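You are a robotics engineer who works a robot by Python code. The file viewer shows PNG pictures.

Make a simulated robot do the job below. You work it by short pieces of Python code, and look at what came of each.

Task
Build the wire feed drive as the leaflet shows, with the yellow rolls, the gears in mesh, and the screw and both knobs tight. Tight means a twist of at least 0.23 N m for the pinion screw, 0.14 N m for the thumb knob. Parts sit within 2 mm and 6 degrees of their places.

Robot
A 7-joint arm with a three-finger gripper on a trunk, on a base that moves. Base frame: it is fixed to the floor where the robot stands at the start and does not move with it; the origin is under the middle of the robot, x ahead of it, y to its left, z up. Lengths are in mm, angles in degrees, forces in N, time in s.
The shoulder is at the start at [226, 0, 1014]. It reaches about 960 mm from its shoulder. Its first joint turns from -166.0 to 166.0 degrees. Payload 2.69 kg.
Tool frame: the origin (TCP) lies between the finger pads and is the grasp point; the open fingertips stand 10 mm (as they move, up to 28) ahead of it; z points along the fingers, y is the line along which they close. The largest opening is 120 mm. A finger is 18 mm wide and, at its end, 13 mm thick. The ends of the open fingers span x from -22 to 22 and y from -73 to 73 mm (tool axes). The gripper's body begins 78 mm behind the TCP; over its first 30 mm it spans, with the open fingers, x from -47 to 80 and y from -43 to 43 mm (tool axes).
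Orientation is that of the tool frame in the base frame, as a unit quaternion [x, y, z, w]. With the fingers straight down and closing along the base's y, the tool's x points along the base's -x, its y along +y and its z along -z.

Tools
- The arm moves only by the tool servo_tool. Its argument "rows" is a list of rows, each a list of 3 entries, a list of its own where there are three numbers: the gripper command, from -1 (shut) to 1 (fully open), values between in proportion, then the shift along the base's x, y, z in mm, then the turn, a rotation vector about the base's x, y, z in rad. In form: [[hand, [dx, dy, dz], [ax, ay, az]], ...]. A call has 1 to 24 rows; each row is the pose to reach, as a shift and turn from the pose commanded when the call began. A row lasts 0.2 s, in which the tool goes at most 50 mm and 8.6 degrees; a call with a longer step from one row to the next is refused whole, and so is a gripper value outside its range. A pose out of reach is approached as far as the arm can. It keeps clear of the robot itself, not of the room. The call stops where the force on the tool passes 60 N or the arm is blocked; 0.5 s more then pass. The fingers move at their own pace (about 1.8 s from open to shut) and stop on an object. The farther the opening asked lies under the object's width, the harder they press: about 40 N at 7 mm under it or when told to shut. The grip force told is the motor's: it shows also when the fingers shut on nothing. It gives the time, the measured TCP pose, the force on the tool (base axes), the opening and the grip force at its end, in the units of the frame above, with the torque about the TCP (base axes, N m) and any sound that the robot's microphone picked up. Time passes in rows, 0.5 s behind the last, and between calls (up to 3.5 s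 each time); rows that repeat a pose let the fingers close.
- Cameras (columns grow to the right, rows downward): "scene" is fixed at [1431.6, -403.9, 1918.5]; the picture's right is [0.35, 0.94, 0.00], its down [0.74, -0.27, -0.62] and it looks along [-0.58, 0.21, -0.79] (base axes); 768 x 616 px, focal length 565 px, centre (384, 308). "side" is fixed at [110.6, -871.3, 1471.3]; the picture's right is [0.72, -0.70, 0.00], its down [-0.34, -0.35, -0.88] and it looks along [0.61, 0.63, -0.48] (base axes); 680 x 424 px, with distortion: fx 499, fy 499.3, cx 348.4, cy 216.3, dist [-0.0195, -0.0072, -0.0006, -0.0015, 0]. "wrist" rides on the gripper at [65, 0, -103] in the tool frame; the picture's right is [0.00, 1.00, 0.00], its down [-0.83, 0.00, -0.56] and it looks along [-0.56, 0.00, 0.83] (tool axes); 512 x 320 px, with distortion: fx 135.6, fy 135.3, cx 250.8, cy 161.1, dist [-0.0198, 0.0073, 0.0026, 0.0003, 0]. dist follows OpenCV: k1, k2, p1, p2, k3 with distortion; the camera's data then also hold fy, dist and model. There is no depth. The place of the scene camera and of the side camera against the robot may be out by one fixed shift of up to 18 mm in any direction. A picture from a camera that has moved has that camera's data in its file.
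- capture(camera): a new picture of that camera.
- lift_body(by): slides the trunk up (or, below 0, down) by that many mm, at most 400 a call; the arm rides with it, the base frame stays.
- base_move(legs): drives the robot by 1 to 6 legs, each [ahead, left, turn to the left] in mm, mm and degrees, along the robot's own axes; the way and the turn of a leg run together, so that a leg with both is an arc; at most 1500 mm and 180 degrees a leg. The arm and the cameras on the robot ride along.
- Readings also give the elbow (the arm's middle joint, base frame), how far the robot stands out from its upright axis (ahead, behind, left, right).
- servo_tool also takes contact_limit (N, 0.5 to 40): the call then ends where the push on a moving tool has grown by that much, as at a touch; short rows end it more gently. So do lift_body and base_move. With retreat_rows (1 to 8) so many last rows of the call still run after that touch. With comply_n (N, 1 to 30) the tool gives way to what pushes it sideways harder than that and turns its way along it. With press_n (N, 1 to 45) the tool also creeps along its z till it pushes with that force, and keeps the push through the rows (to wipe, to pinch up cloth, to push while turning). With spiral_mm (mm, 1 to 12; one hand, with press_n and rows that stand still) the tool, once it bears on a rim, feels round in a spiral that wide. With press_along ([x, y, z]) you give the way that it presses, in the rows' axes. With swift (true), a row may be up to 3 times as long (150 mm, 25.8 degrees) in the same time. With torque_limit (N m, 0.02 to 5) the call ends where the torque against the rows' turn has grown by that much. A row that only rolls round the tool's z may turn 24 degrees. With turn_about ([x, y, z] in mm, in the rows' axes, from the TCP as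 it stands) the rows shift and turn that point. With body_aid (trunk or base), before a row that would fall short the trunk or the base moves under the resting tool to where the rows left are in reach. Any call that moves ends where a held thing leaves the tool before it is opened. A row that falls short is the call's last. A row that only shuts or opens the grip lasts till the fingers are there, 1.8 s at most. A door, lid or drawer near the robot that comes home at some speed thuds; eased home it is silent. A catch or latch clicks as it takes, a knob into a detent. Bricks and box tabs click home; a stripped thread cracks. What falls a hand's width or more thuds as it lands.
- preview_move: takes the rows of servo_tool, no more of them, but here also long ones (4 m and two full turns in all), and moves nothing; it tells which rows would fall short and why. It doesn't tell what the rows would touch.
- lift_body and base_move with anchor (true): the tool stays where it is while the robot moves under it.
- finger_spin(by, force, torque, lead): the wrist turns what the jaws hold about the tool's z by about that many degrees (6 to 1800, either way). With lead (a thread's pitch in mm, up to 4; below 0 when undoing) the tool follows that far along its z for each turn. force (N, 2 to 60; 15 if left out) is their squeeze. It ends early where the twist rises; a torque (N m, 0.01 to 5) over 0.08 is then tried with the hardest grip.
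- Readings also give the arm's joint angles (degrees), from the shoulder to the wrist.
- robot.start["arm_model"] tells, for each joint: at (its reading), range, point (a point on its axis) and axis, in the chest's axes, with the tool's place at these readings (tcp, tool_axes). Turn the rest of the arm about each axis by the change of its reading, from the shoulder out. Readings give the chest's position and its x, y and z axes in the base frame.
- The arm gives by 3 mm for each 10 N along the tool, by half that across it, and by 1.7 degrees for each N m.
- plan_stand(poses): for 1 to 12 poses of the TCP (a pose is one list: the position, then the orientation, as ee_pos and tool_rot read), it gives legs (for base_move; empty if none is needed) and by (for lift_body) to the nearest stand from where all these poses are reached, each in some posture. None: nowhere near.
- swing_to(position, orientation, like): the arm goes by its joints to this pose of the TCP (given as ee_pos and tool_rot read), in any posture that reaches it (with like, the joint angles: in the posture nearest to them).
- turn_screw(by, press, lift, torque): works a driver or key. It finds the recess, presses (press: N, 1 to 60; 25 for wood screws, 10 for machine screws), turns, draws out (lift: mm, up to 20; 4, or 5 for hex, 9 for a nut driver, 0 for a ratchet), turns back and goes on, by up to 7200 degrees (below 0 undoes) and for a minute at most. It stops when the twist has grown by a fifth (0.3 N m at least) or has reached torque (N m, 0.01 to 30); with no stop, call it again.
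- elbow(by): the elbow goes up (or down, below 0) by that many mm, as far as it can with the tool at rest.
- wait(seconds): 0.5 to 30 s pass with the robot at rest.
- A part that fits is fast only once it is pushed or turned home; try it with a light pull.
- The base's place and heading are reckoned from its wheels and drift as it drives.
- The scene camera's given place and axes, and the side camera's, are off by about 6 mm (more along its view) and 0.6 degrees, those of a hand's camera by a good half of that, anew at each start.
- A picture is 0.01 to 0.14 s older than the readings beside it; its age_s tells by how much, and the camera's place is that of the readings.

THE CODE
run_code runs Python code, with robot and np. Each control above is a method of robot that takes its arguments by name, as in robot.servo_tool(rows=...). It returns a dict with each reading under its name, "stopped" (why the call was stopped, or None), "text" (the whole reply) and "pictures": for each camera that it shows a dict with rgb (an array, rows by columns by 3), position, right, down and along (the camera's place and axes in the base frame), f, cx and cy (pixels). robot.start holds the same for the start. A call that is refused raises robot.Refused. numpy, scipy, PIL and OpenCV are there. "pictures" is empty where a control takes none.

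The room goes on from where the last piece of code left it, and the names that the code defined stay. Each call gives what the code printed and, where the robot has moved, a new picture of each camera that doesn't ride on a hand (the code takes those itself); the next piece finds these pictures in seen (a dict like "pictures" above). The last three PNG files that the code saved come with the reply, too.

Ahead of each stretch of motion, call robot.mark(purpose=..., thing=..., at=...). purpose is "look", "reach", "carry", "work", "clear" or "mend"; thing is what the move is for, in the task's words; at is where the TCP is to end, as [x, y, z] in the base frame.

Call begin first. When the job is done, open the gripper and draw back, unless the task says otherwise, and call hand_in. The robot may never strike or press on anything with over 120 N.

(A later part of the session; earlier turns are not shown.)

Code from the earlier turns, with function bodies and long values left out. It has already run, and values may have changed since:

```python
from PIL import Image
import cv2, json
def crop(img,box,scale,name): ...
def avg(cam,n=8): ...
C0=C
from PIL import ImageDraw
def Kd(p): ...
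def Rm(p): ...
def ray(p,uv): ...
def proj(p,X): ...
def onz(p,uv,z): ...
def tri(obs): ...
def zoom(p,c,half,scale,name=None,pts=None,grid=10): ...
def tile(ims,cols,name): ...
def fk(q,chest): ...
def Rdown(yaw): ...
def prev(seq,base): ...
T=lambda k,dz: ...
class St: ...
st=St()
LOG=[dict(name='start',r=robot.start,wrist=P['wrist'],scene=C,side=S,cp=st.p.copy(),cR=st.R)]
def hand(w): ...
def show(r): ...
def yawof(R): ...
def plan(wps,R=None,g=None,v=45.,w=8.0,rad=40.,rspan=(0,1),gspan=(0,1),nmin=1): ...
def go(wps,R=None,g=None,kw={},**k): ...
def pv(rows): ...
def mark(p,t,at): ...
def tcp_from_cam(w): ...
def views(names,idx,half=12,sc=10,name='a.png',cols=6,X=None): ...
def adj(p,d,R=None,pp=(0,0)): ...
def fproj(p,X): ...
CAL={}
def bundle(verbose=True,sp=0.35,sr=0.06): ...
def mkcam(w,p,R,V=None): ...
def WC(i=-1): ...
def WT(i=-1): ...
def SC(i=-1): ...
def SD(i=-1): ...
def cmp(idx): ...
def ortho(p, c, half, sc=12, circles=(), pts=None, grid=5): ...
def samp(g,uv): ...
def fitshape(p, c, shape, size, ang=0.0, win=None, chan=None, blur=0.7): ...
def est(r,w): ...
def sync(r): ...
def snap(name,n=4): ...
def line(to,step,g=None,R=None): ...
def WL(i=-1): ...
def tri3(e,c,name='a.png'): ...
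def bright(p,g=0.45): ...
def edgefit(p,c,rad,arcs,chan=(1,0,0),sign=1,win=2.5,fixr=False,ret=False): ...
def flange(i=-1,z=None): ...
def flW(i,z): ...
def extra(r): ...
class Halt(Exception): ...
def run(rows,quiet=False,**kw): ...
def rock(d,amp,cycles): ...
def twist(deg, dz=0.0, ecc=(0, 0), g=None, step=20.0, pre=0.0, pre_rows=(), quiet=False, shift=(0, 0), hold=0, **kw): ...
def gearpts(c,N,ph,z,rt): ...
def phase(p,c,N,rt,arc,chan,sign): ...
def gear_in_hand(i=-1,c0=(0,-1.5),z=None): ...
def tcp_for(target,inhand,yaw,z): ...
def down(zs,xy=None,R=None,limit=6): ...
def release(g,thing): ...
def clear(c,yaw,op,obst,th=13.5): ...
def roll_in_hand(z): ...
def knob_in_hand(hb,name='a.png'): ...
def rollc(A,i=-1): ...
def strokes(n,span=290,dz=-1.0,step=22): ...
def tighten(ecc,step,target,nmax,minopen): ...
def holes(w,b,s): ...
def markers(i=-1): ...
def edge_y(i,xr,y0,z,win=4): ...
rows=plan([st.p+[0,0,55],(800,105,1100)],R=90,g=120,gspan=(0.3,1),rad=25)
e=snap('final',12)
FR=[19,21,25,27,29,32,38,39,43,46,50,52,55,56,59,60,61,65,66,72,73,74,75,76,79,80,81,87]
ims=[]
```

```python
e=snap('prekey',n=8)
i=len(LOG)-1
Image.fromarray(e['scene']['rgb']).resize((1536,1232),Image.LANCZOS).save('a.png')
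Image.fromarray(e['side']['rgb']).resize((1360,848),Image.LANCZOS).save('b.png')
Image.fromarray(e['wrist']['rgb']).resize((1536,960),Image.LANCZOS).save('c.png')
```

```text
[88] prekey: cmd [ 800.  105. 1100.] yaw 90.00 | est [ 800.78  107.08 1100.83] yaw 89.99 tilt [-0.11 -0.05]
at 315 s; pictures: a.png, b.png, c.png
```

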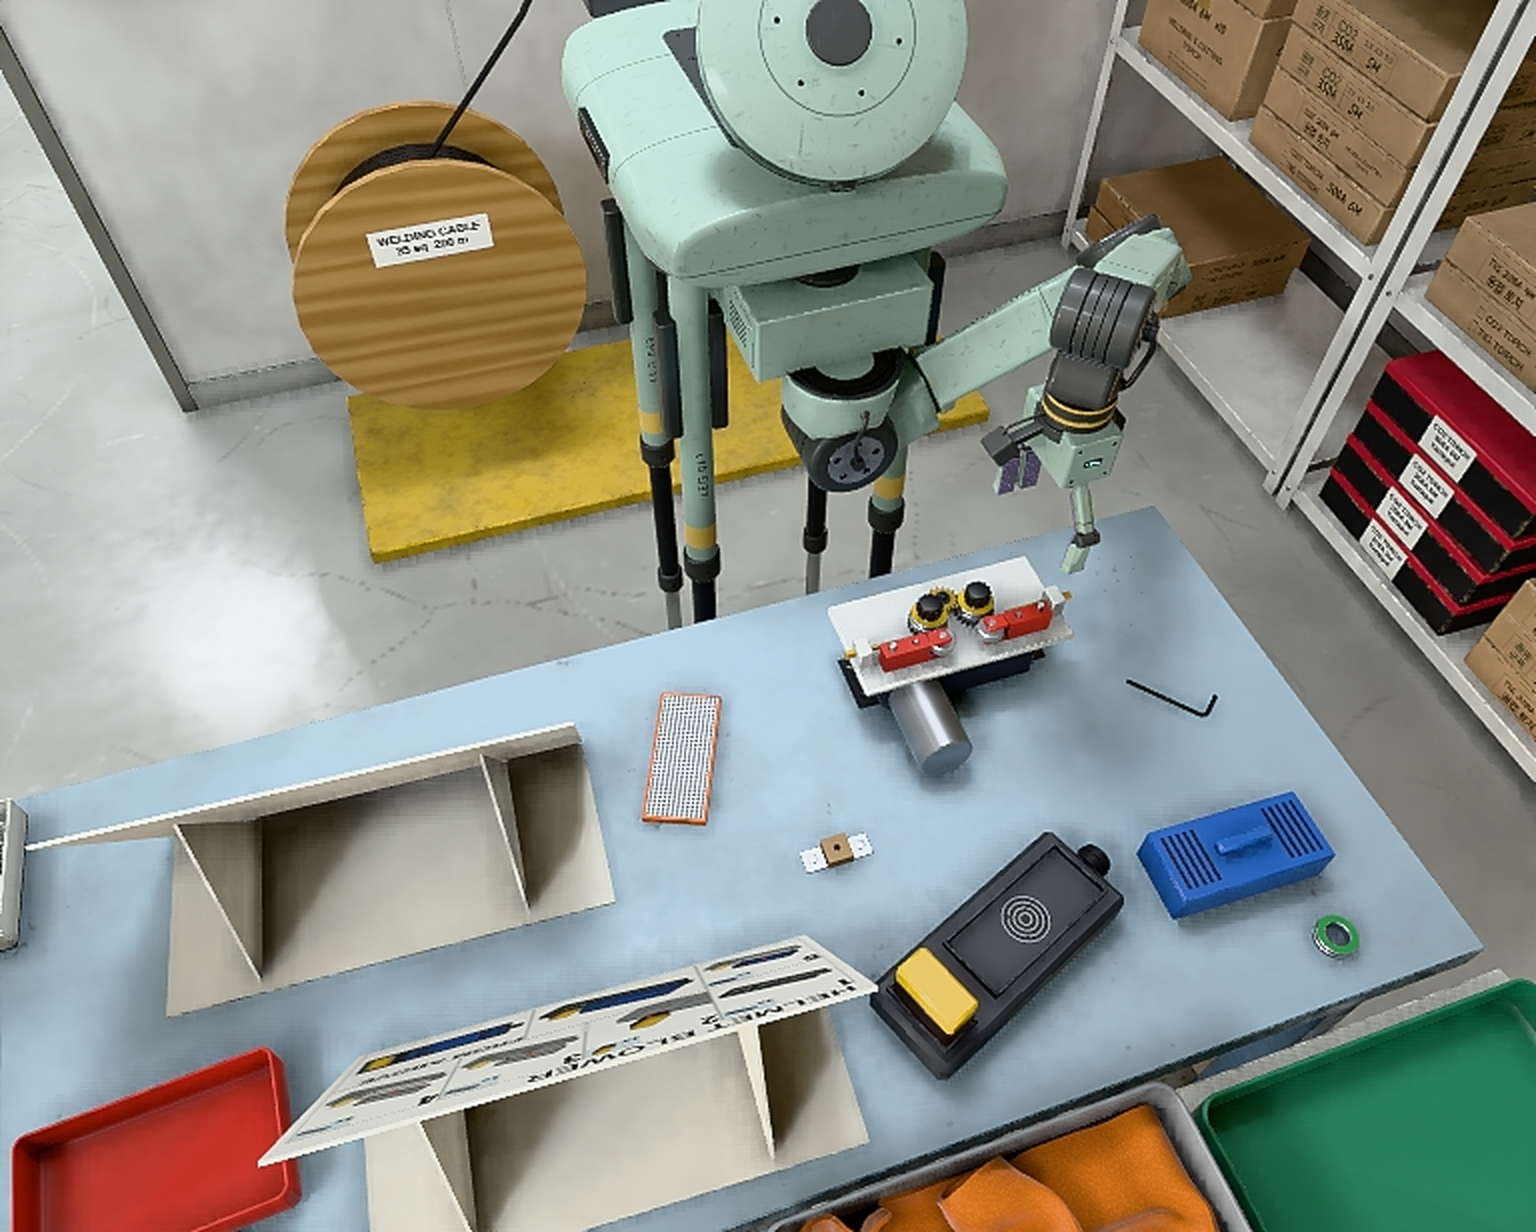

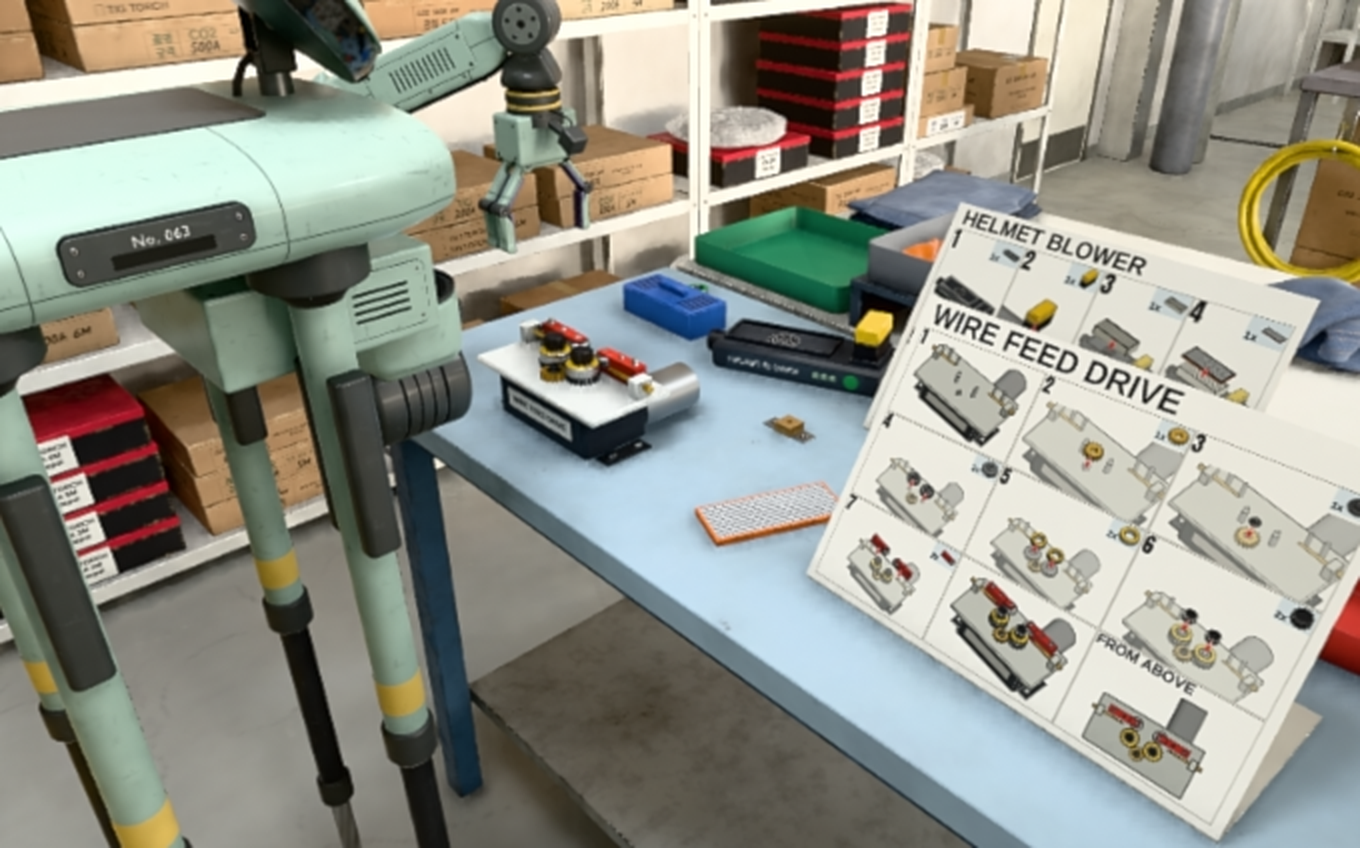

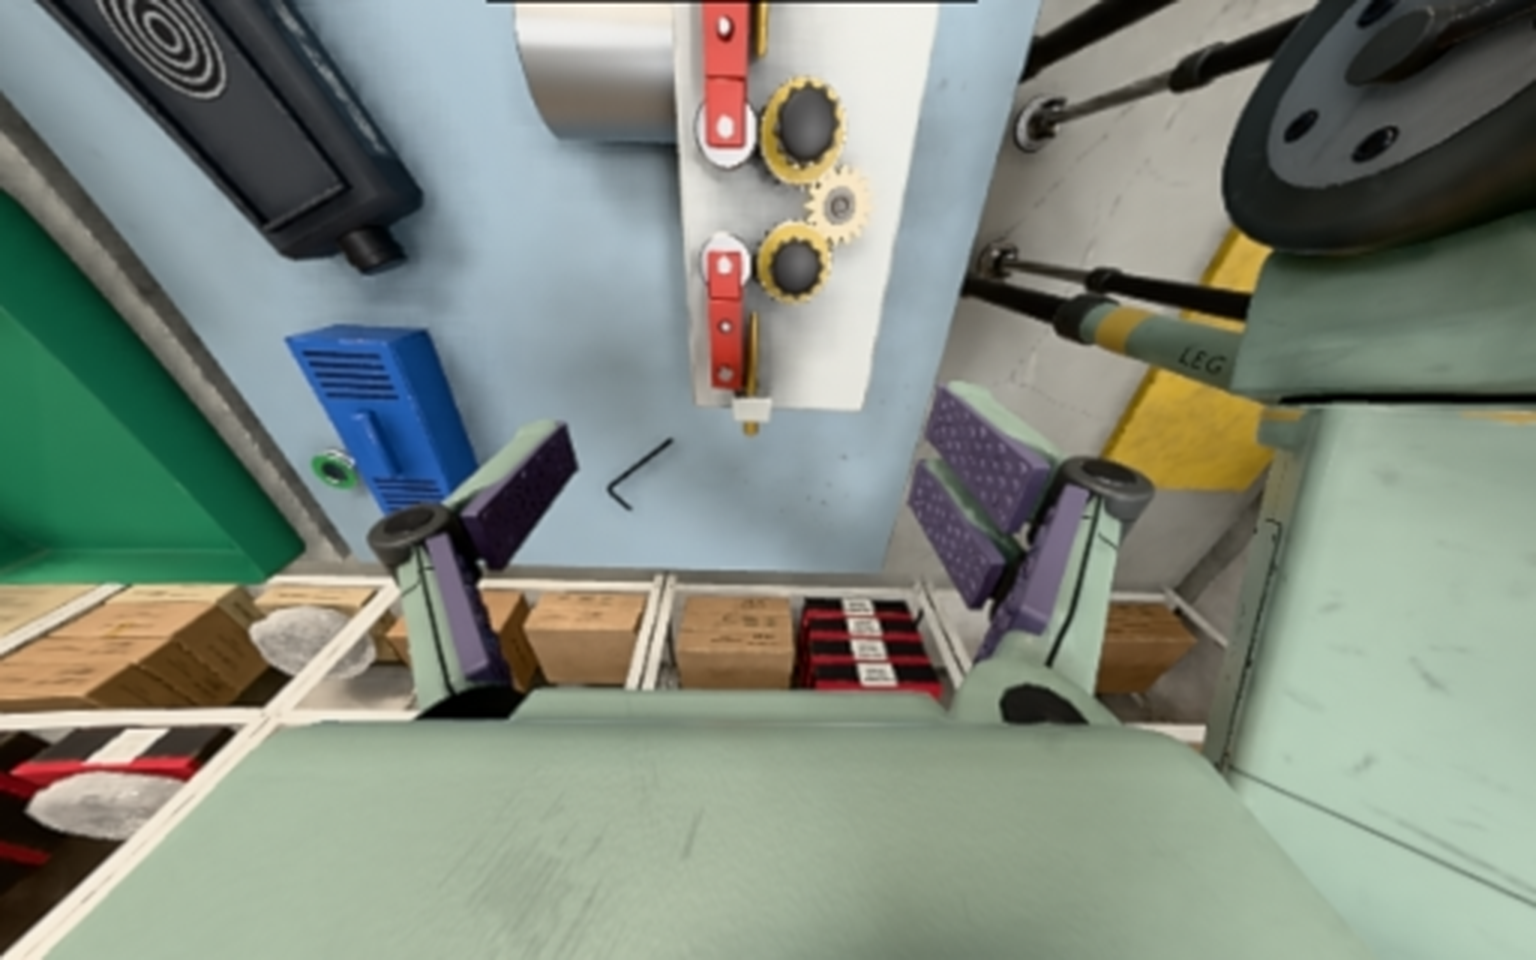

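```python
K0=np.array([925,265,862.5]); SCW=np.array([753.3,38.8,952.2])
res=[]
for i,e in enumerate(LOG):
    try: c=WC(i)
    except Exception as ex: continue
    uv=fproj(c,K0); d=(K0-np.array(c['position']))@np.array(c['along'])
    uv2=fproj(c,SCW); d2=(SCW-np.array(c['position']))@np.array(c['along'])
    print(i,e['name'],np.round(e['p']),round(yawof(e['R'])),'| key',np.round(uv),round(d),'| screw',np.round(uv2),round(d2), '| M',e['r'].get('moment'),e['r'].get('opening'),e['r'].get('grasp_force'))
```

```text
] 240 | key [  778. -4032.] 58 | screw [251. 142.] 141 | M [0.0, -0.03, -0.01] 16.3 0.0
20 screw_t2 [752.  37. 977.] 315 | key [445.  94.] 195 | screw [250. 143.] 141 | M [0.08, -0.02, 0.0] 6.1 7.3
21 screw_b2 [752.  40. 977.] 240 | key [  765. -3776.] 59 | screw [251. 143.] 141 | M [0.02, -0.02, 0.03] 15.8 0.1
22 screw_t3 [752.  37. 977.] 315 | key [447.  93.] 194 | screw [251. 143.] 141 | M [-0.08, 0.02, 0.01] 5.1 38.7
23 screw_pull [752.  37. 977.] 315 | key [447.  93.] 193 | screw [251. 143.] 141 | M [-0.09, -0.11, 0.01] 5.1 38.5
24 screw_pull2 [752.  37. 977.] 315 | key [447.  93.] 193 | screw [251. 143.] 141 | M [-0.07, -0.04, 0.02] 5.1 38.9
25 screw_b [751.  40. 977.] 240 | key [  743. -3623.] 59 | screw [251. 143.] 141 | M [0.02, 0.01, 0.01] 14.8 0.0
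26 screw_t [752.  37. 976.] 315 | key [448.  93.] 192 | screw [250. 144.] 140 | M [-0.02, 0.0, 0.01] 5.2 38.7
27 screw_b [751.  41. 976.] 240 | key [  773. -3603.] 59 | screw [251. 144.] 141 | M [0.01, 0.03, -0.01] 14.9 0.0
28 screw_t [752.  38. 976.] 315 | key [446.  93.] 193 | screw [250. 144.] 140 | M [0.0, -0.06, -0.01] 4.9 38.5
29 screw_b [752.  40. 975.] 240 | key [  779. -3954.] 58 | screw [251. 144.] 140 | M [0.01, 0.02, 0.02] 14.6 0.0
30 screw_t [753.  37. 975.] 331 | key [410. 143.] 236 | screw [250. 144.] 139 | M [0.01, -0.05, -0.1] 5.3 38.1
31 screw_tight [752.  37. 975.] 306 | key [473.  53.] 168 | screw [250. 143.] 139 | M [-0.02, -0.01, 0.0] 4.0 38.3
32 screw_b [755.  40. 974.] 106 | key [150. 192.] 307 | screw [250. 144.] 139 | M [0.0, 0.01, 0.0] 15.5 0.3
33 screw_tight2 [756.  39. 974.] 95 | key [173. 204.] 331 | screw [251. 145.] 138 | M [0.18, -0.08, 0.35] 3.9 37.8
34 after_screw [760.  40. 973.] 93 | key [180. 204.] 338 | screw [256. 144.] 137 | M [0.01, -0.25, 0.07] 19.5 0.1
35 gear1_near [778.  42. 974.] 94 | key [181. 209.] 325 | screw [272. 144.] 139 | M [0.17, 0.4, 0.2] 47.3 1.9
36 free1 [776.  40. 976.] 93 | key [186. 204.] 339 | screw [271. 144.] 140 | M [-0.01, -0.5, 0.28] 45.8 0.1
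37 free [775.  40. 979.] 93 | key [187. 203.] 343 | screw [270. 143.] 142 | M [-0.02, -0.55, 0.1] 45.8 0.0
38 free [771.  42. 988.] 93 | key [186. 200.] 348 | screw [265. 136.] 149 | M [0.02, -0.01, -0.03] 46.3 0.1
39 recheck [753.  45. 974.] 100 | key [162. 198.] 318 | screw [250. 139.] 136 | M [0.02, 0.03, -0.05] 21.7 0.1
40 recheck2 [753.  45. 974.] 87 | key [185. 208.] 341 | screw [248. 139.] 135 | M [0.17, 0.04, -0.06] 9.8 39.4
41 recheck3 [755.  43. 975.] 72 | key [214. 216.] 361 | screw [249. 140.] 137 | M [0.05, -0.01, -0.1] 8.7 40.0
42 recheck4 [756.  41. 975.] 41 | key [270. 221.] 367 | screw [249. 141.] 138 | M [-0.13, 0.15, 0.06] 9.0 39.9
43 after_screw [ 757.   39. 1010.] 70 | key [221. 208.] 394 | screw [252. 130.] 168 | M [-0.02, -0.04, -0.03] 35.9 0.1
44 gear1_near [975. 150. 921.] 90 | key [278. 195.] 233 | screw [16549. -5547.] 33 | M [-0.02, 0.02, 0.01] 35.9 0.2
45 gear1_grip [976. 152. 900.] 90 | key [281. 204.] 215 | screw [ 845420. -256319.] 15 | M [0.02, -0.02, -0.01] 21.6 38.5
46 gear1_over [ 776.   66. 1015.] 141 | key [118. 116.] 251 | screw [277. 131.] 173 | M [0.0, 0.01, 0.02] 21.6 38.9
47 gear1_down [776.  67. 974.] 141 | key [ 97. 122.] 217 | screw [284. 145.] 139 | M [-0.04, 0.02, -0.01] 21.6 38.8
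48 gear2_near [1214.  174.  919.] 90 | key [427. 187.] 218 | screw [15471541. -3186229.] 17 | M [0.03, 0.03, 0.0] 35.5 0.0
49 gear2_grip [1215.  176.  901.] 90 | key [443. 195.] 201 | screw [ 8.49e+14 -1.58e+14] 0 | M [-0.01, 0.01, 0.04] 21.3 32.7
50 gear2_over [ 776.    9. 1014.] 35 | key [292. 207.] 396 | screw [279. 129.] 171 | M [0.01, 0.01, -0.01] 21.3 32.8
51 gear2_down [776.  11. 975.] 36 | key [293. 219.] 365 | screw [284. 142.] 138 | M [-0.05, -0.08, 0.04] 21.3 32.1
52 gears_done [ 774.   12. 1013.] 36 | key [289. 207.] 396 | screw [276. 130.] 170 | M [0.01, 0.0, 0.01] 27.6 0.1
53 roll1_near [721. 331. 911.] 90 | key [26. 65.] 125 | screw [334. 749.] -75 | M [0.02, 0.02, -0.01] 53.7 0.2
54 roll1_grip [718. 332. 892.] 90 | key [-21.  60.] 108 | screw [310. 521.] -92 | M [-0.02, -0.04, 0.0] 39.3 38.9
55 roll1_over [ 777.   66. 1001.] 66 | key [229. 204.] 371 | screw [259. 104.] 142 | M [0.01, -0.01, 0.0] 39.3 38.7
56 roll1_down [777.  67. 977.] 66 | key [228. 212.] 350 | screw [260. 108.] 121 | M [-0.02, 0.0, 0.02] 39.3 38.8
57 roll2_near [1068.  341.  912.] 95 | key [407.  74.] 127 | screw [-7280.  4758.] -65 | M [0.02, -0.01, -0.01] 53.8 0.1
58 roll2_grip [1070.  340.  892.] 95 | key [432.  75.] 111 | screw [-2410.  1691.] -81 | M [0.01, 0.03, -0.04] 39.1 35.8
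59 roll2_over [ 776.   10. 1000.] 115 | key [150. 184.] 328 | screw [255. 159.] 180 | M [-0.01, 0.05, -0.01] 39.1 39.3
60 roll2_down [776.  10. 988.] 115 | key [147. 187.] 318 | screw [255. 165.] 170 | M [0.01, 0.05, -0.01] 39.1 38.9
61 roll2_down [776.  12. 977.] 115 | key [143. 190.] 308 | screw [256. 169.] 160 | M [-0.03, 0.02, 0.01] 39.1 38.8
62 knob2_near [ 944. -291.  926.] 165 | key [-40. 210.] 262 | screw [101. 287.] 248 | M [-0.01, 0.01, 0.0] 47.3 0.1
63 knob2_grip [ 945. -290.  892.] 165 | key [-89. 231.] 236 | screw [ 82. 316.] 221 | M [0.02, -0.02, 0.03] 26.8 38.6
64 knob2_over [ 775.   69. 1006.] 240 | key [ 306. -320.] 103 | screw [246. 158.] 186 | M [0.01, -0.02, -0.03] 26.8 38.6
65 knob2_set [777.  66. 995.] 240 | key [ 312. -420.] 94 | screw [244. 161.] 176 | M [-0.02, -0.02, 0.0] 26.8 38.5
66 knob2_t1 [777.  66. 994.] 310 | key [411.  78.] 199 | screw [218. 140.] 158 | M [-0.04, -0.09, 0.04] 26.8 39.3
67 knob2_t4 [777.  66. 991.] 310 | key [414.  79.] 196 | screw [218. 142.] 156 | M [-0.02, 0.03, 0.02] 27.0 38.8
68 knob2_seat [777.  66. 989.] 333 | key [381. 140.] 249 | screw [216. 131.] 146 | M [-0.07, -0.05, -0.15] 27.5 38.5
69 knob2_tight [777.  65. 990.] 324 | key [396. 119.] 228 | screw [217. 135.] 150 | M [0.01, 0.03, 0.28] 27.5 39.0
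70 knob1_near [ 671. -625.  923.] 91 | key [195. 302.] 665 | screw [222. 323.] 465 | M [0.0, -0.01, 0.02] 46.0 0.1
71 knob1_grip [ 669. -626.  893.] 105 | key [141. 307.] 590 | screw [168. 337.] 418 | M [0.01, 0.0, 0.0] 27.7 32.4
72 knob1_over [ 775.   13. 1009.] 241 | key [  295. -1486.] 79 | screw [223. 122.] 161 | M [-0.02, 0.0, 0.02] 27.7 31.9
73 knob1_set [776.  11. 996.] 241 | key [  318. -2723.] 67 | screw [219. 125.] 149 | M [-0.02, 0.02, -0.01] 27.7 32.5
74 knob1_t1 [774.  11. 994.] 306 | key [483.  12.] 162 | screw [248. 104.] 136 | M [-0.07, 0.06, 0.0] 27.7 32.0
75 knob1_seat [775.  10. 989.] 354 | key [372. 174.] 295 | screw [275. 116.] 137 | M [-0.03, -0.01, -0.15] 27.4 38.9
76 knob1_tight [776.   9. 989.] 345 | key [391. 157.] 270 | screw [271. 112.] 135 | M [-0.02, 0.03, 0.25] 27.4 38.2
77 arm1_near [ 678. -409.  932.] 76 | key [230. 290.] 574 | screw [261. 306.] 355 | M [0.07, 0.01, 0.0] 35.3 0.1
78 arm1_grip [ 678. -410.  909.] 76 | key [230. 297.] 556 | screw [262. 320.] 337 | M [-0.03, 0.03, 0.0] 17.9 39.0
79 arm1_over [ 813.  109. 1027.] 89 | key [207. 175.] 345 | screw [303.  63.] 144 | M [0.03, 0.01, -0.04] 17.9 38.4
80 arm1_close [ 813.  109. 1023.] 89 | key [207. 176.] 342 | screw [305.  63.] 140 | M [0.02, 0.0, 0.01] 17.9 38.5
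81 arm1_down [815. 108. 984.] 89 | key [203. 186.] 310 | screw [323.  61.] 108 | M [0.05, 0.02, 0.01] 17.9 38.3
82 arm2_near [ 896. -167.  932.] 187 | key [-436.  -18.] 135 | screw [ 73. 243.] 170 | M [0.01, 0.0, 0.0] 35.8 0.1
83 arm2_grip [ 895. -166.  910.] 187 | key [-832.  -93.] 116 | screw [ 49. 265.] 150 | M [0.0, -0.01, -0.02] 17.7 40.7
84 arm2_over [ 810.  -32. 1026.] 89 | key [215. 210.] 423 | screw [285. 168.] 221 | M [-0.02, 0.02, 0.0] 17.7 39.9
85 arm2_close [ 811.  -33. 1023.] 89 | key [215. 211.] 421 | screw [286. 170.] 219 | M [-0.03, 0.05, 0.01] 17.7 40.6
86 arm2_down [811. -33. 985.] 89 | key [212. 222.] 389 | screw [292. 187.] 186 | M [-0.1, -0.05, 0.03] 17.7 40.2
87 final [ 801.  107. 1101.] 90 | key [208. 159.] 406 | screw [281.  68.] 206 | M [-0.01, 0.03, 0.0] 114.9 0.1
88 prekey [ 801.  107. 1101.] 90 | key [208. 159.] 406 | screw [281.  68.] 206 | M [-0.01, 0.03, 0.0] 114.9 0.1
at 315 s; pictures: none, as the robot has not moved
```

```python
Kc=np.array([915,263,862.5])
ims=[]
for i in [53,57,58,45,47]:
    ims.append(ortho(WC(i),Kc,55,sc=5,grid=10))
ims.append(ortho(SC(88),Kc,55,sc=5,grid=10))
tile(ims,3,'a.png')
ims=[]
for i in [55,56,72,73,74,75,76,79,80,81,46,47]:
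    ims.append(ortho(WC(i),SCW,11,sc=17,grid=5,circles=(5,)))
tile(ims,4,'b.png')
print({k:np.round(v,2) for k,v in CAL.items()})
```

```text
{'wrist': array([-1.92,  2.01,  0.17,  0.34,  0.  , -0.36]), 'scene': array([-6.43, -1.44, -3.18, -0.03, -0.21,  0.59]), 'side': array([-5.37, -4.19,  6.98, -0.5 ,  0.17, -0.07]), 'com': array([-5.26, -2.5 ,  1.61]), 'pp': array([-0.54, -0.21]), 'pre': array([ 1.38, -0.86, -0.14]), 'fg': array([47.81,  0.14,  1.19]), ('z', 60.6): array([26.1]), ('z', 120.2): array([9.55]), ('f', 0): array([ 0.01, -0.01,  0.18, -0.  ,  0.  , -0.  ]), ('f', 2): array([-0.5 , -0.28,  0.05,  0.11, -0.05,  0.03]), ('f', 3): array([ 0.18,  0.96, -0.39, -0.05,  0.02, -0.02]), ('f', 4): array([-0.47, -0.56,  0.1 , -0.02, -0.01, -0.03]), ('t', 'led'): array([  -0.37,  -41.11, -109.7 ]), ('t', 's1'): array([  16.57,  -40.16, -127.21]), ('t', 's2'): array([ -17.31,  -40.69, -127.72]), ('t', 's3'): array([ 16.32, -40.39, -91.34]), ('t', 's4'): array([-17.46, -41.04, -91.84]), ('X', 'arm1 big'): array([ 680.99, -397.91,  889.15]), ('X', 'arm1 rivet'): array([ 667.38, -452.32,  889.07]), ('X', 'arm1 small'): array([ 674.78, -422.21,  888.72]), ('X', 'arm2 big'): array([ 908.92, -165.48,  888.31]), ('X', 'arm2 rivet'): array([ 852.35, -172.43,  888.74]), ('X', 'arm2 small'): array([ 882.97, -168.61,  888.32]), ('X', 'axleL bot'): array([777.05,  66.48, 935.51]), ('X', 'axleR bot'): array([776.11,  10.54, 935.27]), ('X', 'axleR top'): array([775.35,  10.1 , 966.86]), ('X', 'gear1 top'): array([975.45, 149.56, 880.62]), ('X', 'gear2 top'): array([1214.84,  174.56,  880.77]), ('X', 'knob1 top'): array([ 669.82, -625.4 ,  877.43]), ('X', 'pinion top'): array([ 669.3 , -294.24,  869.87]), ('X', 'plate c1'): array([714.15, -82.34, 931.23]), ('X', 'plate c2'): array([720.18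, 159.48, 934.07]), ('X', 'roll1 top'): array([718.93, 330.76, 870.98]), ('X', 'roll2 top'): array([1069.48,  339.62,  870.71]), ('X', 'screw top'): array([ 962.79, -166.1 ,  880.5 ]), ('X', 'shaft top'): array([753.2 ,  38.78, 945.13]), ('X', 'table corner'): array([646.85, 402.43, 855.52]), ('X', 'tubeR tip'): array([795.81, -15.42, 951.42]), ('f', 5): array([ 0.4 ,  0.35,  0.14,  0.01, -0.01,  0.  ]), ('f', 6): array([-0.16,  0.23,  0.13,  0.  ,  0.  , -0.  ]), ('f', 10): array([-0.24,  0.33, -0.11,  0.  ,  0.  , -0.02]), ('f', 11): array([-0.04, -0.06, -0.02, -0.  ,  0.  , -0.  ]), ('X', 'blkA'): array([ 948.57, -179.44,  874.99]), ('X', 'blkB'): array([ 948.5 , -151.41,  872.68]), ('X', 'blkC'): array([ 976.33, -153.13,  875.03]), ('X', 'blkD'): array([ 975.19, -180.01,  873.48]), ('f', 8): array([ 0.15, -0.22, -0.26, -0.  , -0.  ,  0.03]), ('f', 18): array([-0.17, -0.26,  0.07, -0.  ,  0.  , -0.  ]), ('f', 19): array([ 0.08, -0.34, -0.3 , -0.01,  0.01,  0.01]), ('f', 21): array([-0.19,  0.18, -0.03,  0.  ,  0.  ,  0.  ]), ('f', 25): array([ 0.16, -0.07, -0.09, -0.  ,  0.  ,  0.  ]), ('f', 35): array([-0.4 , -0.08,  0.36, -0.  , -0.  ,  0.06]), ('f', 38): array([ 0.06, -0.  ,  0.  , -0.  , -0.  ,  0.  ]), ('f', 43): array([-0.1 ,  0.46,  0.19,  0.02, -0.01, -0.  ]), ('f', 44): array([ 0.22, -0.08, -0.03, -0.  , -0.  ,  0.  ]), ('X', 'aL'): array([776.36,  66.12, 967.59]), ('X', 'aR'): array([775.29,  10.55, 967.31]), ('f', 46): array([ 0.34, -0.05, -0.06, -0.  , -0.01, -0.01]), ('f', 47): array([ 0.39,  0.09, -0.07, -0.  , -0.  ,  0.  ]), ('f', 50): array([-0.18, -0.29, -0.11, -0.  ,  0.  , -0.01]), ('f', 51): array([ 0.44, -0.23,  0.28, -0.01, -0.01,  0.  ]), ('f', 53): array([-0.  ,  0.15,  0.07,  0.  ,  0.  , -0.  ]), ('X', 'pLb'): array([814.11, 122.31, 971.17]),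 ('X', 'pLs'): array([813.86,  96.79, 965.13]), ('X', 'pRb'): array([810.3 , -47.29, 972.05]), ('X', 'pRs'): array([811.25, -21.21, 965.45])}
at 315 s; pictures: a.png, b.png
```

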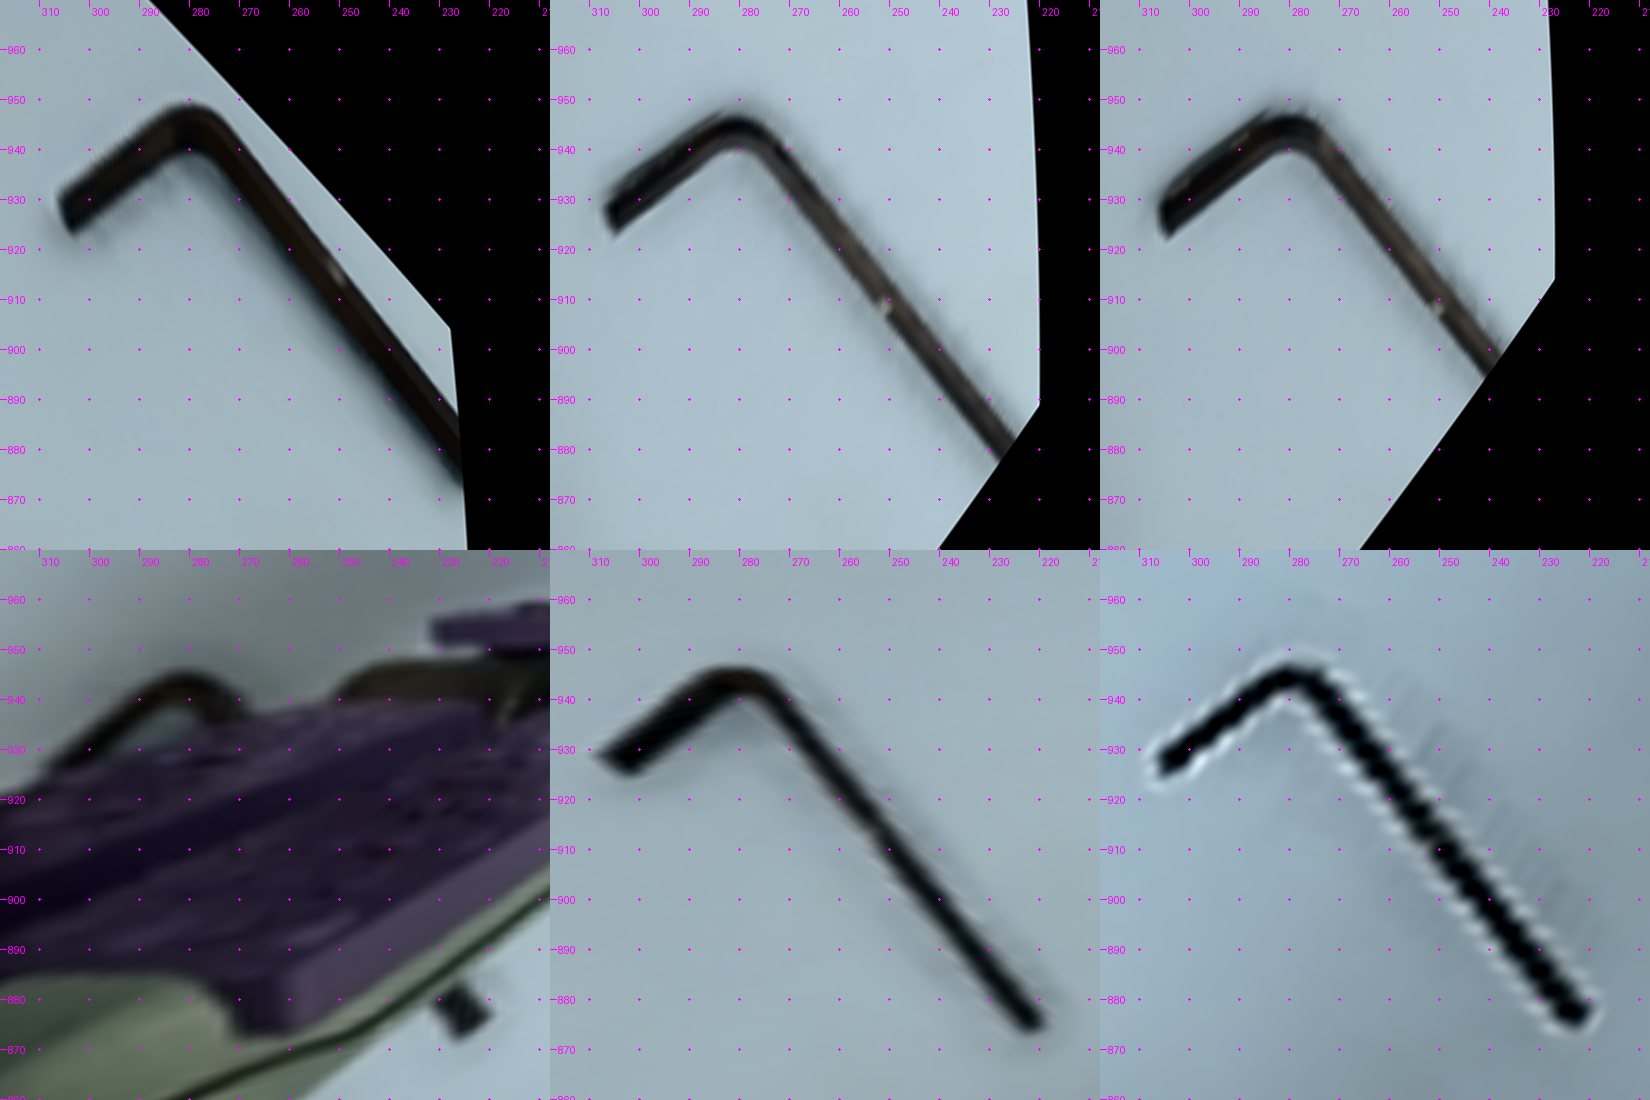

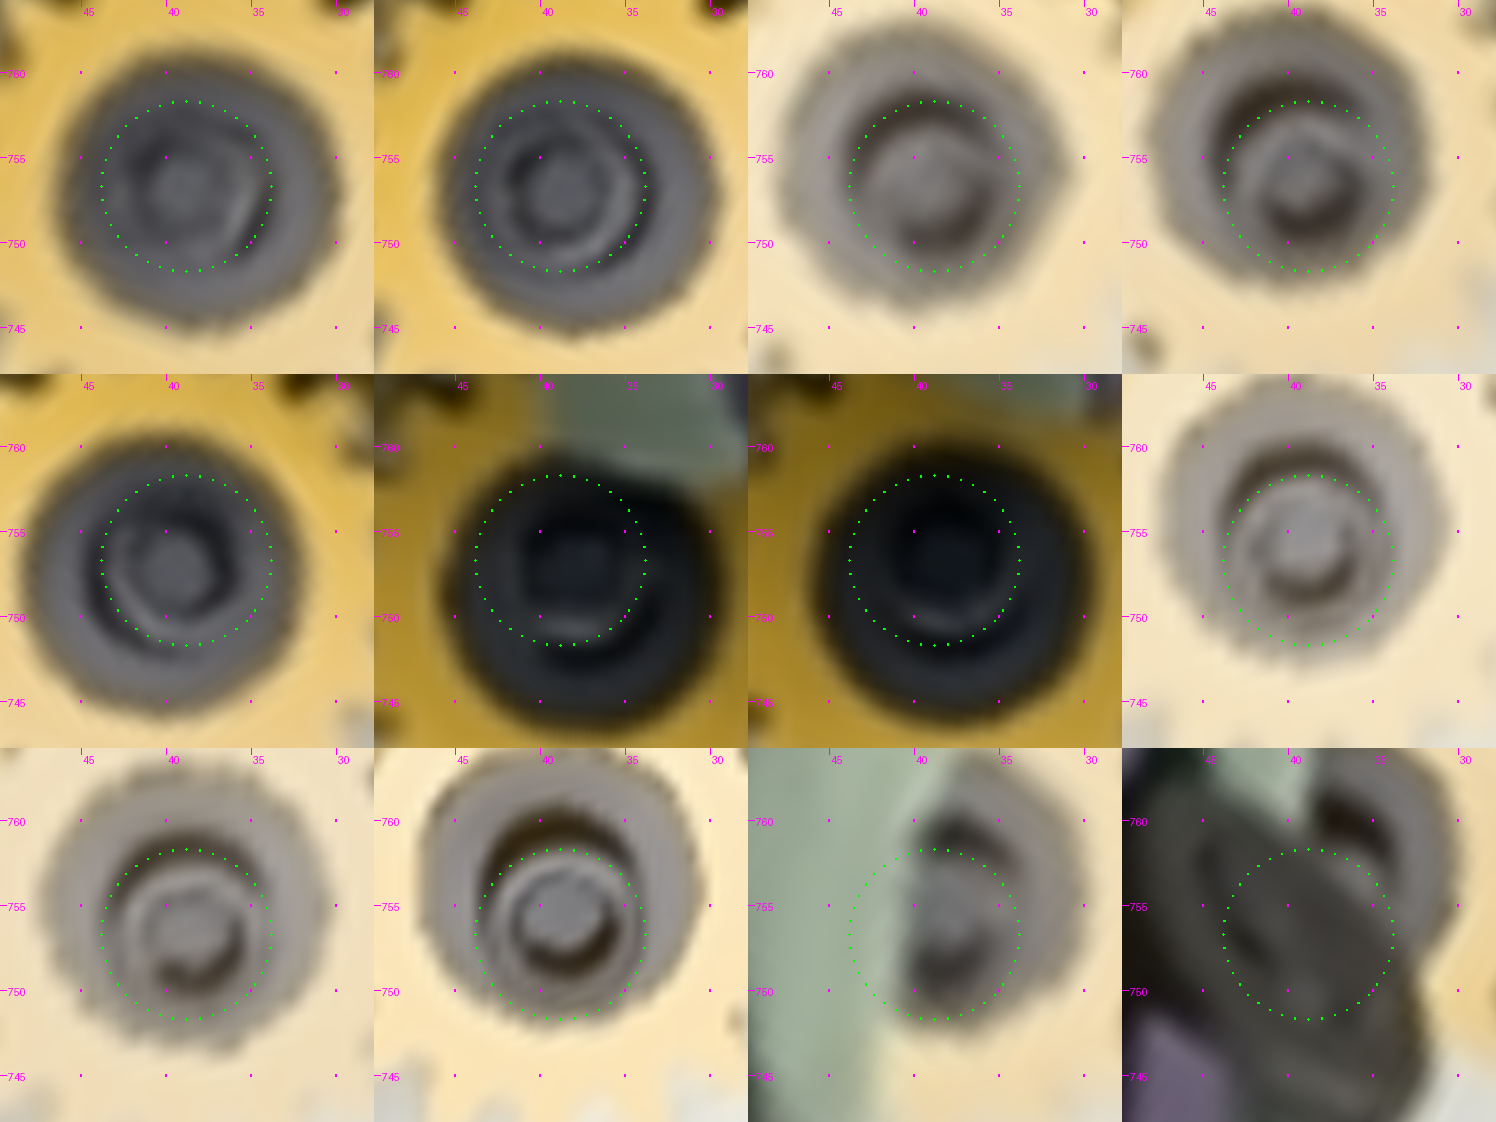

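```python
from scipy.optimize import least_squares, minimize
from scipy.ndimage import gaussian_filter
SS=5
def prep(i,half=10):
    c=WC(i);uv=fproj(c,SCW);u0,v0=np.round(uv).astype(int)
    us=np.arange(u0-half,u0+half+1);vs=np.arange(v0-half,v0+half+1)
    a=(np.arange(len(us)*SS)+.5)/SS-.5
    U,V=np.meshgrid(us[0]+a,vs[0]+a)
    # rays by fitting a quadratic map from a coarse grid
    gu,gv=np.meshgrid(np.linspace(us[0]-1,us[-1]+1,5),np.linspace(vs[0]-1,vs[-1]+1,5))
    D=np.array([ray(c,(u,v))[1] for u,v in zip(gu.ravel(),gv.ravel())]);D=D/(D@np.array(c['along']))[:,None]
    B=lambda u,v:np.stack([np.ones_like(u),u-u0,v-v0,(u-u0)**2,(u-u0)*(v-v0),(v-v0)**2],-1)
    co=np.linalg.lstsq(B(gu.ravel(),gv.ravel()),D,rcond=None)[0]
    D=B(U,V)@co;sl=D[...,:2]/-D[...,2:];o=np.array(c['position'])
    P=o[:2]+sl*(o[2]-SCW[2])-SCW[:2]
    g=c['rgb'][vs[0]:vs[-1]+1,us[0]:us[-1]+1].astype(float)@[.3,.59,.11]
    return dict(P=P,sl=sl,g=g,n=len(us))
def basis(F,dx,dy,ph,af,dep,hh,rh,sig,sharp):
    P=F['P']-[dx,dy];sl=F['sl'];soft=lambda x:np.clip(x/0.2+.5,0,1)
    r=np.linalg.norm(P,axis=-1);top=soft(rh-r)
    A=np.radians(ph+60*np.arange(6));N=np.stack([np.cos(A),np.sin(A)],1)
    pn=P@N.T;sn=sl@N.T;inh=soft(af/2-pn.max(-1));flo=soft(af/2-(pn+sn*dep).max(-1))
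    t=np.where(sn>1e-6,(af/2-pn)/np.maximum(sn,1e-6),1e3);w=np.exp(-(t-t.min(-1,keepdims=True))/0.3);w/=w.sum(-1,keepdims=True)
    wall=inh*(1-flo);wn=w@N
    tt=np.clip(-(P*sl).sum(-1)/((sl*sl).sum(-1)+1e-9),0,hh);Q=P+sl*tt[...,None];rq=np.linalg.norm(Q,axis=-1)
    side=(1-top)*soft(rh-rq);fl=(1-top)-side;ann=top-inh
    L=[ann,ann*P[...,0]/5,ann*P[...,1]/5,inh*flo,wall,wall*wn[...,0],wall*wn[...,1],side,side*Q[...,0]/5,side*Q[...,1]/5,fl,fl*Q[...,0]/5,fl*Q[...,1]/5]
    out=[]
    n=F['n']
    for l in L:
        b=cv2.GaussianBlur(l,(0,0),sig*SS,borderType=cv2.BORDER_REPLICATE)[SS//2::SS,SS//2::SS]
        b=b+sharp*(b-cv2.GaussianBlur(b,(0,0),1.0,borderType=cv2.BORDER_REPLICATE));out.append(b)
    return np.stack(out,-1)
def resid(F,*a):
    B=basis(F,*a)[F['m']];y=F['g'][F['m']]
    co=np.linalg.solve(B.T@B+1e-3*np.eye(B.shape[1]),B.T@(y-y.mean()))
    return B@co-(y-y.mean())
FR={}
init={55:(0,0),56:(-.3,0),72:(-.5,-.3),73:(-.3,0),74:(-.3,0),75:(-.3,-.3),76:(0,-.3),79:(.5,0),80:(-.1,-.2),81:(.3,-.3)}
for i,(dx,dy) in init.items():
    F=prep(i);Pc=F['P'][SS//2::SS,SS//2::SS]-[dx,dy];slc=F['sl'][SS//2::SS,SS//2::SS]
    F['m']=(np.linalg.norm(Pc,axis=-1)<5.8)&(np.linalg.norm(Pc+slc*5.5,axis=-1)<6.8)
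    s=least_squares(lambda x:resid(F,x[0],x[1],15,x[2],3.5,5.5,5.0,0.5,0.5),[dx,dy,5.5],diff_step=None,x_scale=1,method='trf',jac='3-point')
    F['x']=s.x;FR[i]=F
    sc=[]
    for ph in range(0,60,6):
        s2=least_squares(lambda x:resid(F,x[0],x[1],ph,x[2],3.5,5.5,5.0,0.5,0.5),s.x,max_nfev=6)
        sc.append(np.sqrt(np.mean(s2.fun**2)))
    sc=np.array(sc);F['sc']=sc
    z=-(sc**2*np.exp(1j*np.radians(np.arange(0,60,6)*6))).mean()/np.mean(sc**2)
    print(i,F['m'].sum(),np.round(s.x,2),np.round(sc,2),'phase',round(np.degrees(np.angle(z))/6%60,1),'amp',round(abs(z),3))
print(np.round(sum(np.log(F['sc'])*F['m'].sum() for F in FR.values()),1))
```

```text
55 98 [-0.08  0.51  5.24] [5.71 5.76 5.78 5.79 5.74 5.65 5.58 5.57 5.48 5.44] phase 45.8 amp 0.028
56 131 [-0.27  0.29  5.35] [6.85 6.91 6.9  6.82 6.71 6.63 6.52 6.41 6.11 6.04] phase 45.2 amp 0.053
72 64 [-1.14 -0.3   4.86] [4.7  4.57 4.45 4.3  4.13 3.97 3.95 4.08 4.3  4.37] phase 33.4 amp 0.077
73 73 [-0.36 -0.09  5.37] [5.56 5.41 5.22 5.09 5.02 5.01 5.03 5.13 5.31 5.08] phase 30.6 amp 0.039
74 106 [-0.32  0.18  5.52] [6.37 6.52 6.7  6.9  6.78 5.78 6.15 6.03 6.12 6.2 ] phase 43.4 amp 0.062
75 95 [-0.07 -0.7   5.63] [4.76 4.86 4.86 4.82 4.73 4.66 4.61 4.59 4.6  4.62] phase 41.8 amp 0.03
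76 100 [ 0.43 -0.77  5.86] [2.9  2.91 2.9  2.8  2.66 2.57 2.55 2.49 2.55 2.84] phase 36.9 amp 0.08
79 103 [0.2  0.05 5.01] [6.31 6.52 6.61 6.55 6.38 6.12 5.62 6.19 6.13 6.13] phase 40.8 amp 0.052
80 107 [-0.6  -0.44  5.04] [7.41 7.61 7.66 7.43 7.08 6.72 6.66 7.67 7.4  7.25] phase 32.7 amp 0.044
81 171 [ 0.16 -0.31  5.22] [10.12 10.23 10.35 10.39 10.3   9.95  9.05 10.29 10.07 10.01] phase 39.7 amp 0.028
[1898.  1908.9 1911.6 1901.2 1876.6 1833.3 1809.1 1852.  1845.5 1850.3]
at 315 s; pictures: none, as the robot has not moved
```

```python
def basis(F,dx,dy,ph,af,dep,hh,rh,sig,sharp):
    P=F['P']-[dx,dy];sl=F['sl'];soft=lambda x:np.clip(x/0.25+.5,0,1)
    r=np.linalg.norm(P,axis=-1);top=soft(rh-r)
    A=np.radians(ph+60*np.arange(6));N=np.stack([np.cos(A),np.sin(A)],1)
    pn=P@N.T;sn=sl@N.T;inh=soft(af/2-pn.max(-1));flo=soft(af/2-(pn+sn*dep).max(-1))
    wall=inh*(1-flo);wn=(P+sl*dep/2)/3
    tt=np.clip(-(P*sl).sum(-1)/((sl*sl).sum(-1)+1e-9),0,hh);Q=P+sl*tt[...,None];rq=np.linalg.norm(Q,axis=-1)
    side=(1-top)*soft(rh-rq);fl=(1-top)-side;ann=top-inh
    L=[ann,ann*P[...,0]/5,ann*P[...,1]/5,inh*flo,wall,wall*wn[...,0],wall*wn[...,1],side,side*Q[...,0]/5,side*Q[...,1]/5,fl,fl*Q[...,0]/5,fl*Q[...,1]/5]
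    out=[]
    for l in L:
        b=cv2.GaussianBlur(l,(31,31),sig*SS,borderType=cv2.BORDER_REPLICATE)[SS//2::SS,SS//2::SS]
        b=b+sharp*(b-cv2.GaussianBlur(b,(0,0),1.0,borderType=cv2.BORDER_REPLICATE));out.append(b)
    return np.stack(out,-1)
ks=list(FR)
def allres(x): return np.concatenate([resid(FR[k],x[7+2*j],x[8+2*j],*x[:7]) for j,k in enumerate(ks)])
x0=np.r_[39,5.4,3.5,5.5,5,0.6,0.4,np.concatenate([FR[k]['x'][:2] for k in ks])]
s=least_squares(allres,x0,max_nfev=25,x_scale=np.r_[10,np.ones(len(x0)-1)])
cov=np.linalg.inv(s.jac.T@s.jac)*np.mean(s.fun**2)
print('ph,af,dep,hh,rh,sig,sharp',np.round(s.x[:7],2),np.round(np.sqrt(np.diag(cov))[:7],2),'rms',np.sqrt(np.mean(s.fun**2)))
SOCK=s.x[:7].copy()
for j,k in enumerate(ks):
    s2=least_squares(lambda x:resid(FR[k],x[0],x[1],x[2],*SOCK[1:]),[s.x[7+2*j],s.x[8+2*j],SOCK[0]],x_scale=[1,1,10])
    print(k,np.round(s2.x,2),round(np.sqrt(np.mean(s2.fun**2)),2))
KG=np.array([931.8,266.6]);KY=217.9
rows=plan([[925,260,1020],[*KG,915]],R=KY,g=18,rspan=(0,0.9))
print(len(rows));pv(rows)
pv(rows[3::4]+[(5,np.r_[KG,887],Rdown(KY)),(5,np.array([850,220,1020.]),Rdown(235)),(5,np.array([752,153,962.]),Rdown(249)),(5,np.array([747,22,1010.]),Rdown(262)),(5,np.array([740,26,1010.]),Rdown(220))])
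```

```text
ph,af,dep,hh,rh,sig,sharp [52.67  5.83  4.74  4.53  4.84  0.59  1.39] [0.7  0.03 0.12 0.23 0.02 0.02 0.21] rms 5.7048215007721295
55 [-0.2   0.35 59.35] 5.15
56 [-0.32  0.19 65.12] 5.2
72 [-0.87 -0.19 52.67] 3.72
73 [-0.24 -0.03 52.39] 3.98
74 [-0.36  0.29 52.75] 5.6
75 [-0.16 -0.73 39.33] 4.36
76 [ 0.27 -0.77 35.05] 2.46
79 [ 0.44  0.06 52.65] 5.64
80 [-0.37 -0.36 52.14] 6.44
81 [ 0.33 -0.28 51.2 ] 8.23
24
every row is in reach
every row is in reach
at 315 s; pictures: scene, side
```

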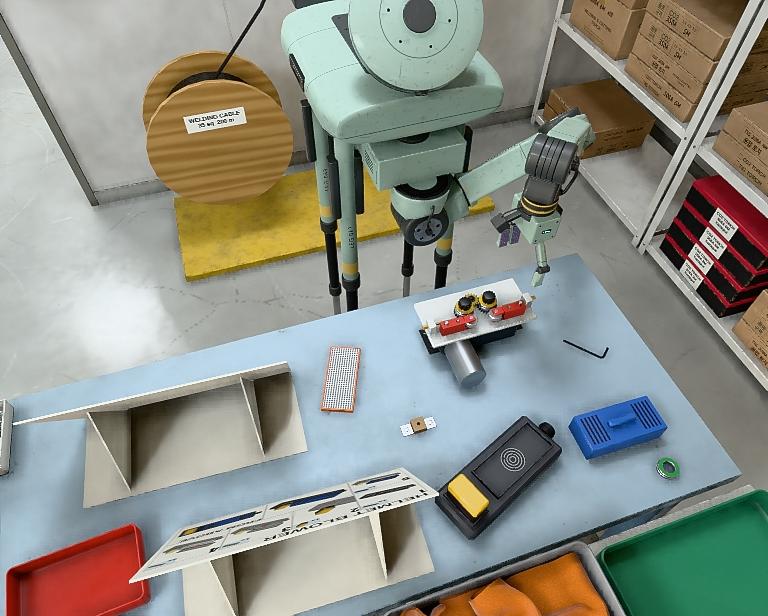

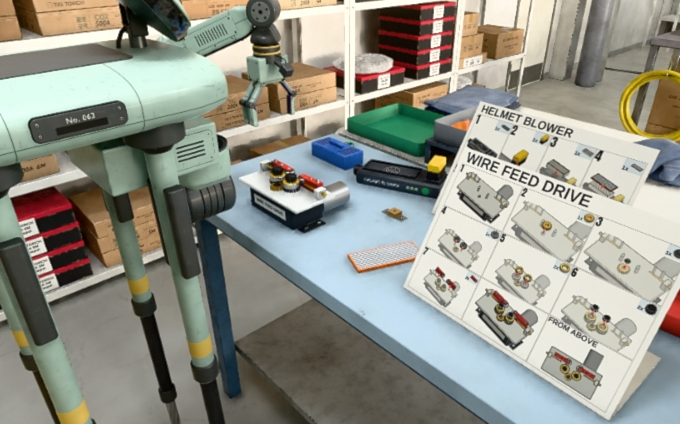

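```python
mark('reach','hex key',[*KG,887])
r=go([[925,260,1020],[*KG,903]],R=KY,g=18,rspan=(0,0.93))
e=snap('key_near',n=8);i=len(LOG)-1
c=WC(i)
tile([ortho(c,np.array([928,272,862.5]),45,sc=9,grid=10,pts=[KG,(947.6,278.9),(926.5,306)]),zoom(e['wrist'],(250,140),(70,70),5.8,grid=20)],2,'a.png')
```

```text
t: 319.5 | ee_pos: [931.0, 265.6, 901.3] | tool_rot: [0.945, 0.326, -0.001, 0.0] | force: [-0.3, 0.4, 0.5] | moment: [0.01, 0.02, 0.01] | opening: 18.1 | grasp_force: 0.1 | joint angles: [-88.3, 106.5, 84.6, 105.0, 72.5, 90.8, -55.5] | elbow: [577.6, 341.2, 1120.3]
   >> joints allow a turn about the tool's z of: [230.0, -60.0]
   >> stops so far: 2, the hardest at 75 N
[89] key_near: cmd [931.8 266.6 903. ] yaw 217.90 | est [930.8  266.   901.47] yaw 218.04 tilt [-0.1  -0.07]
at 320 s; pictures: scene, side, a.png
```

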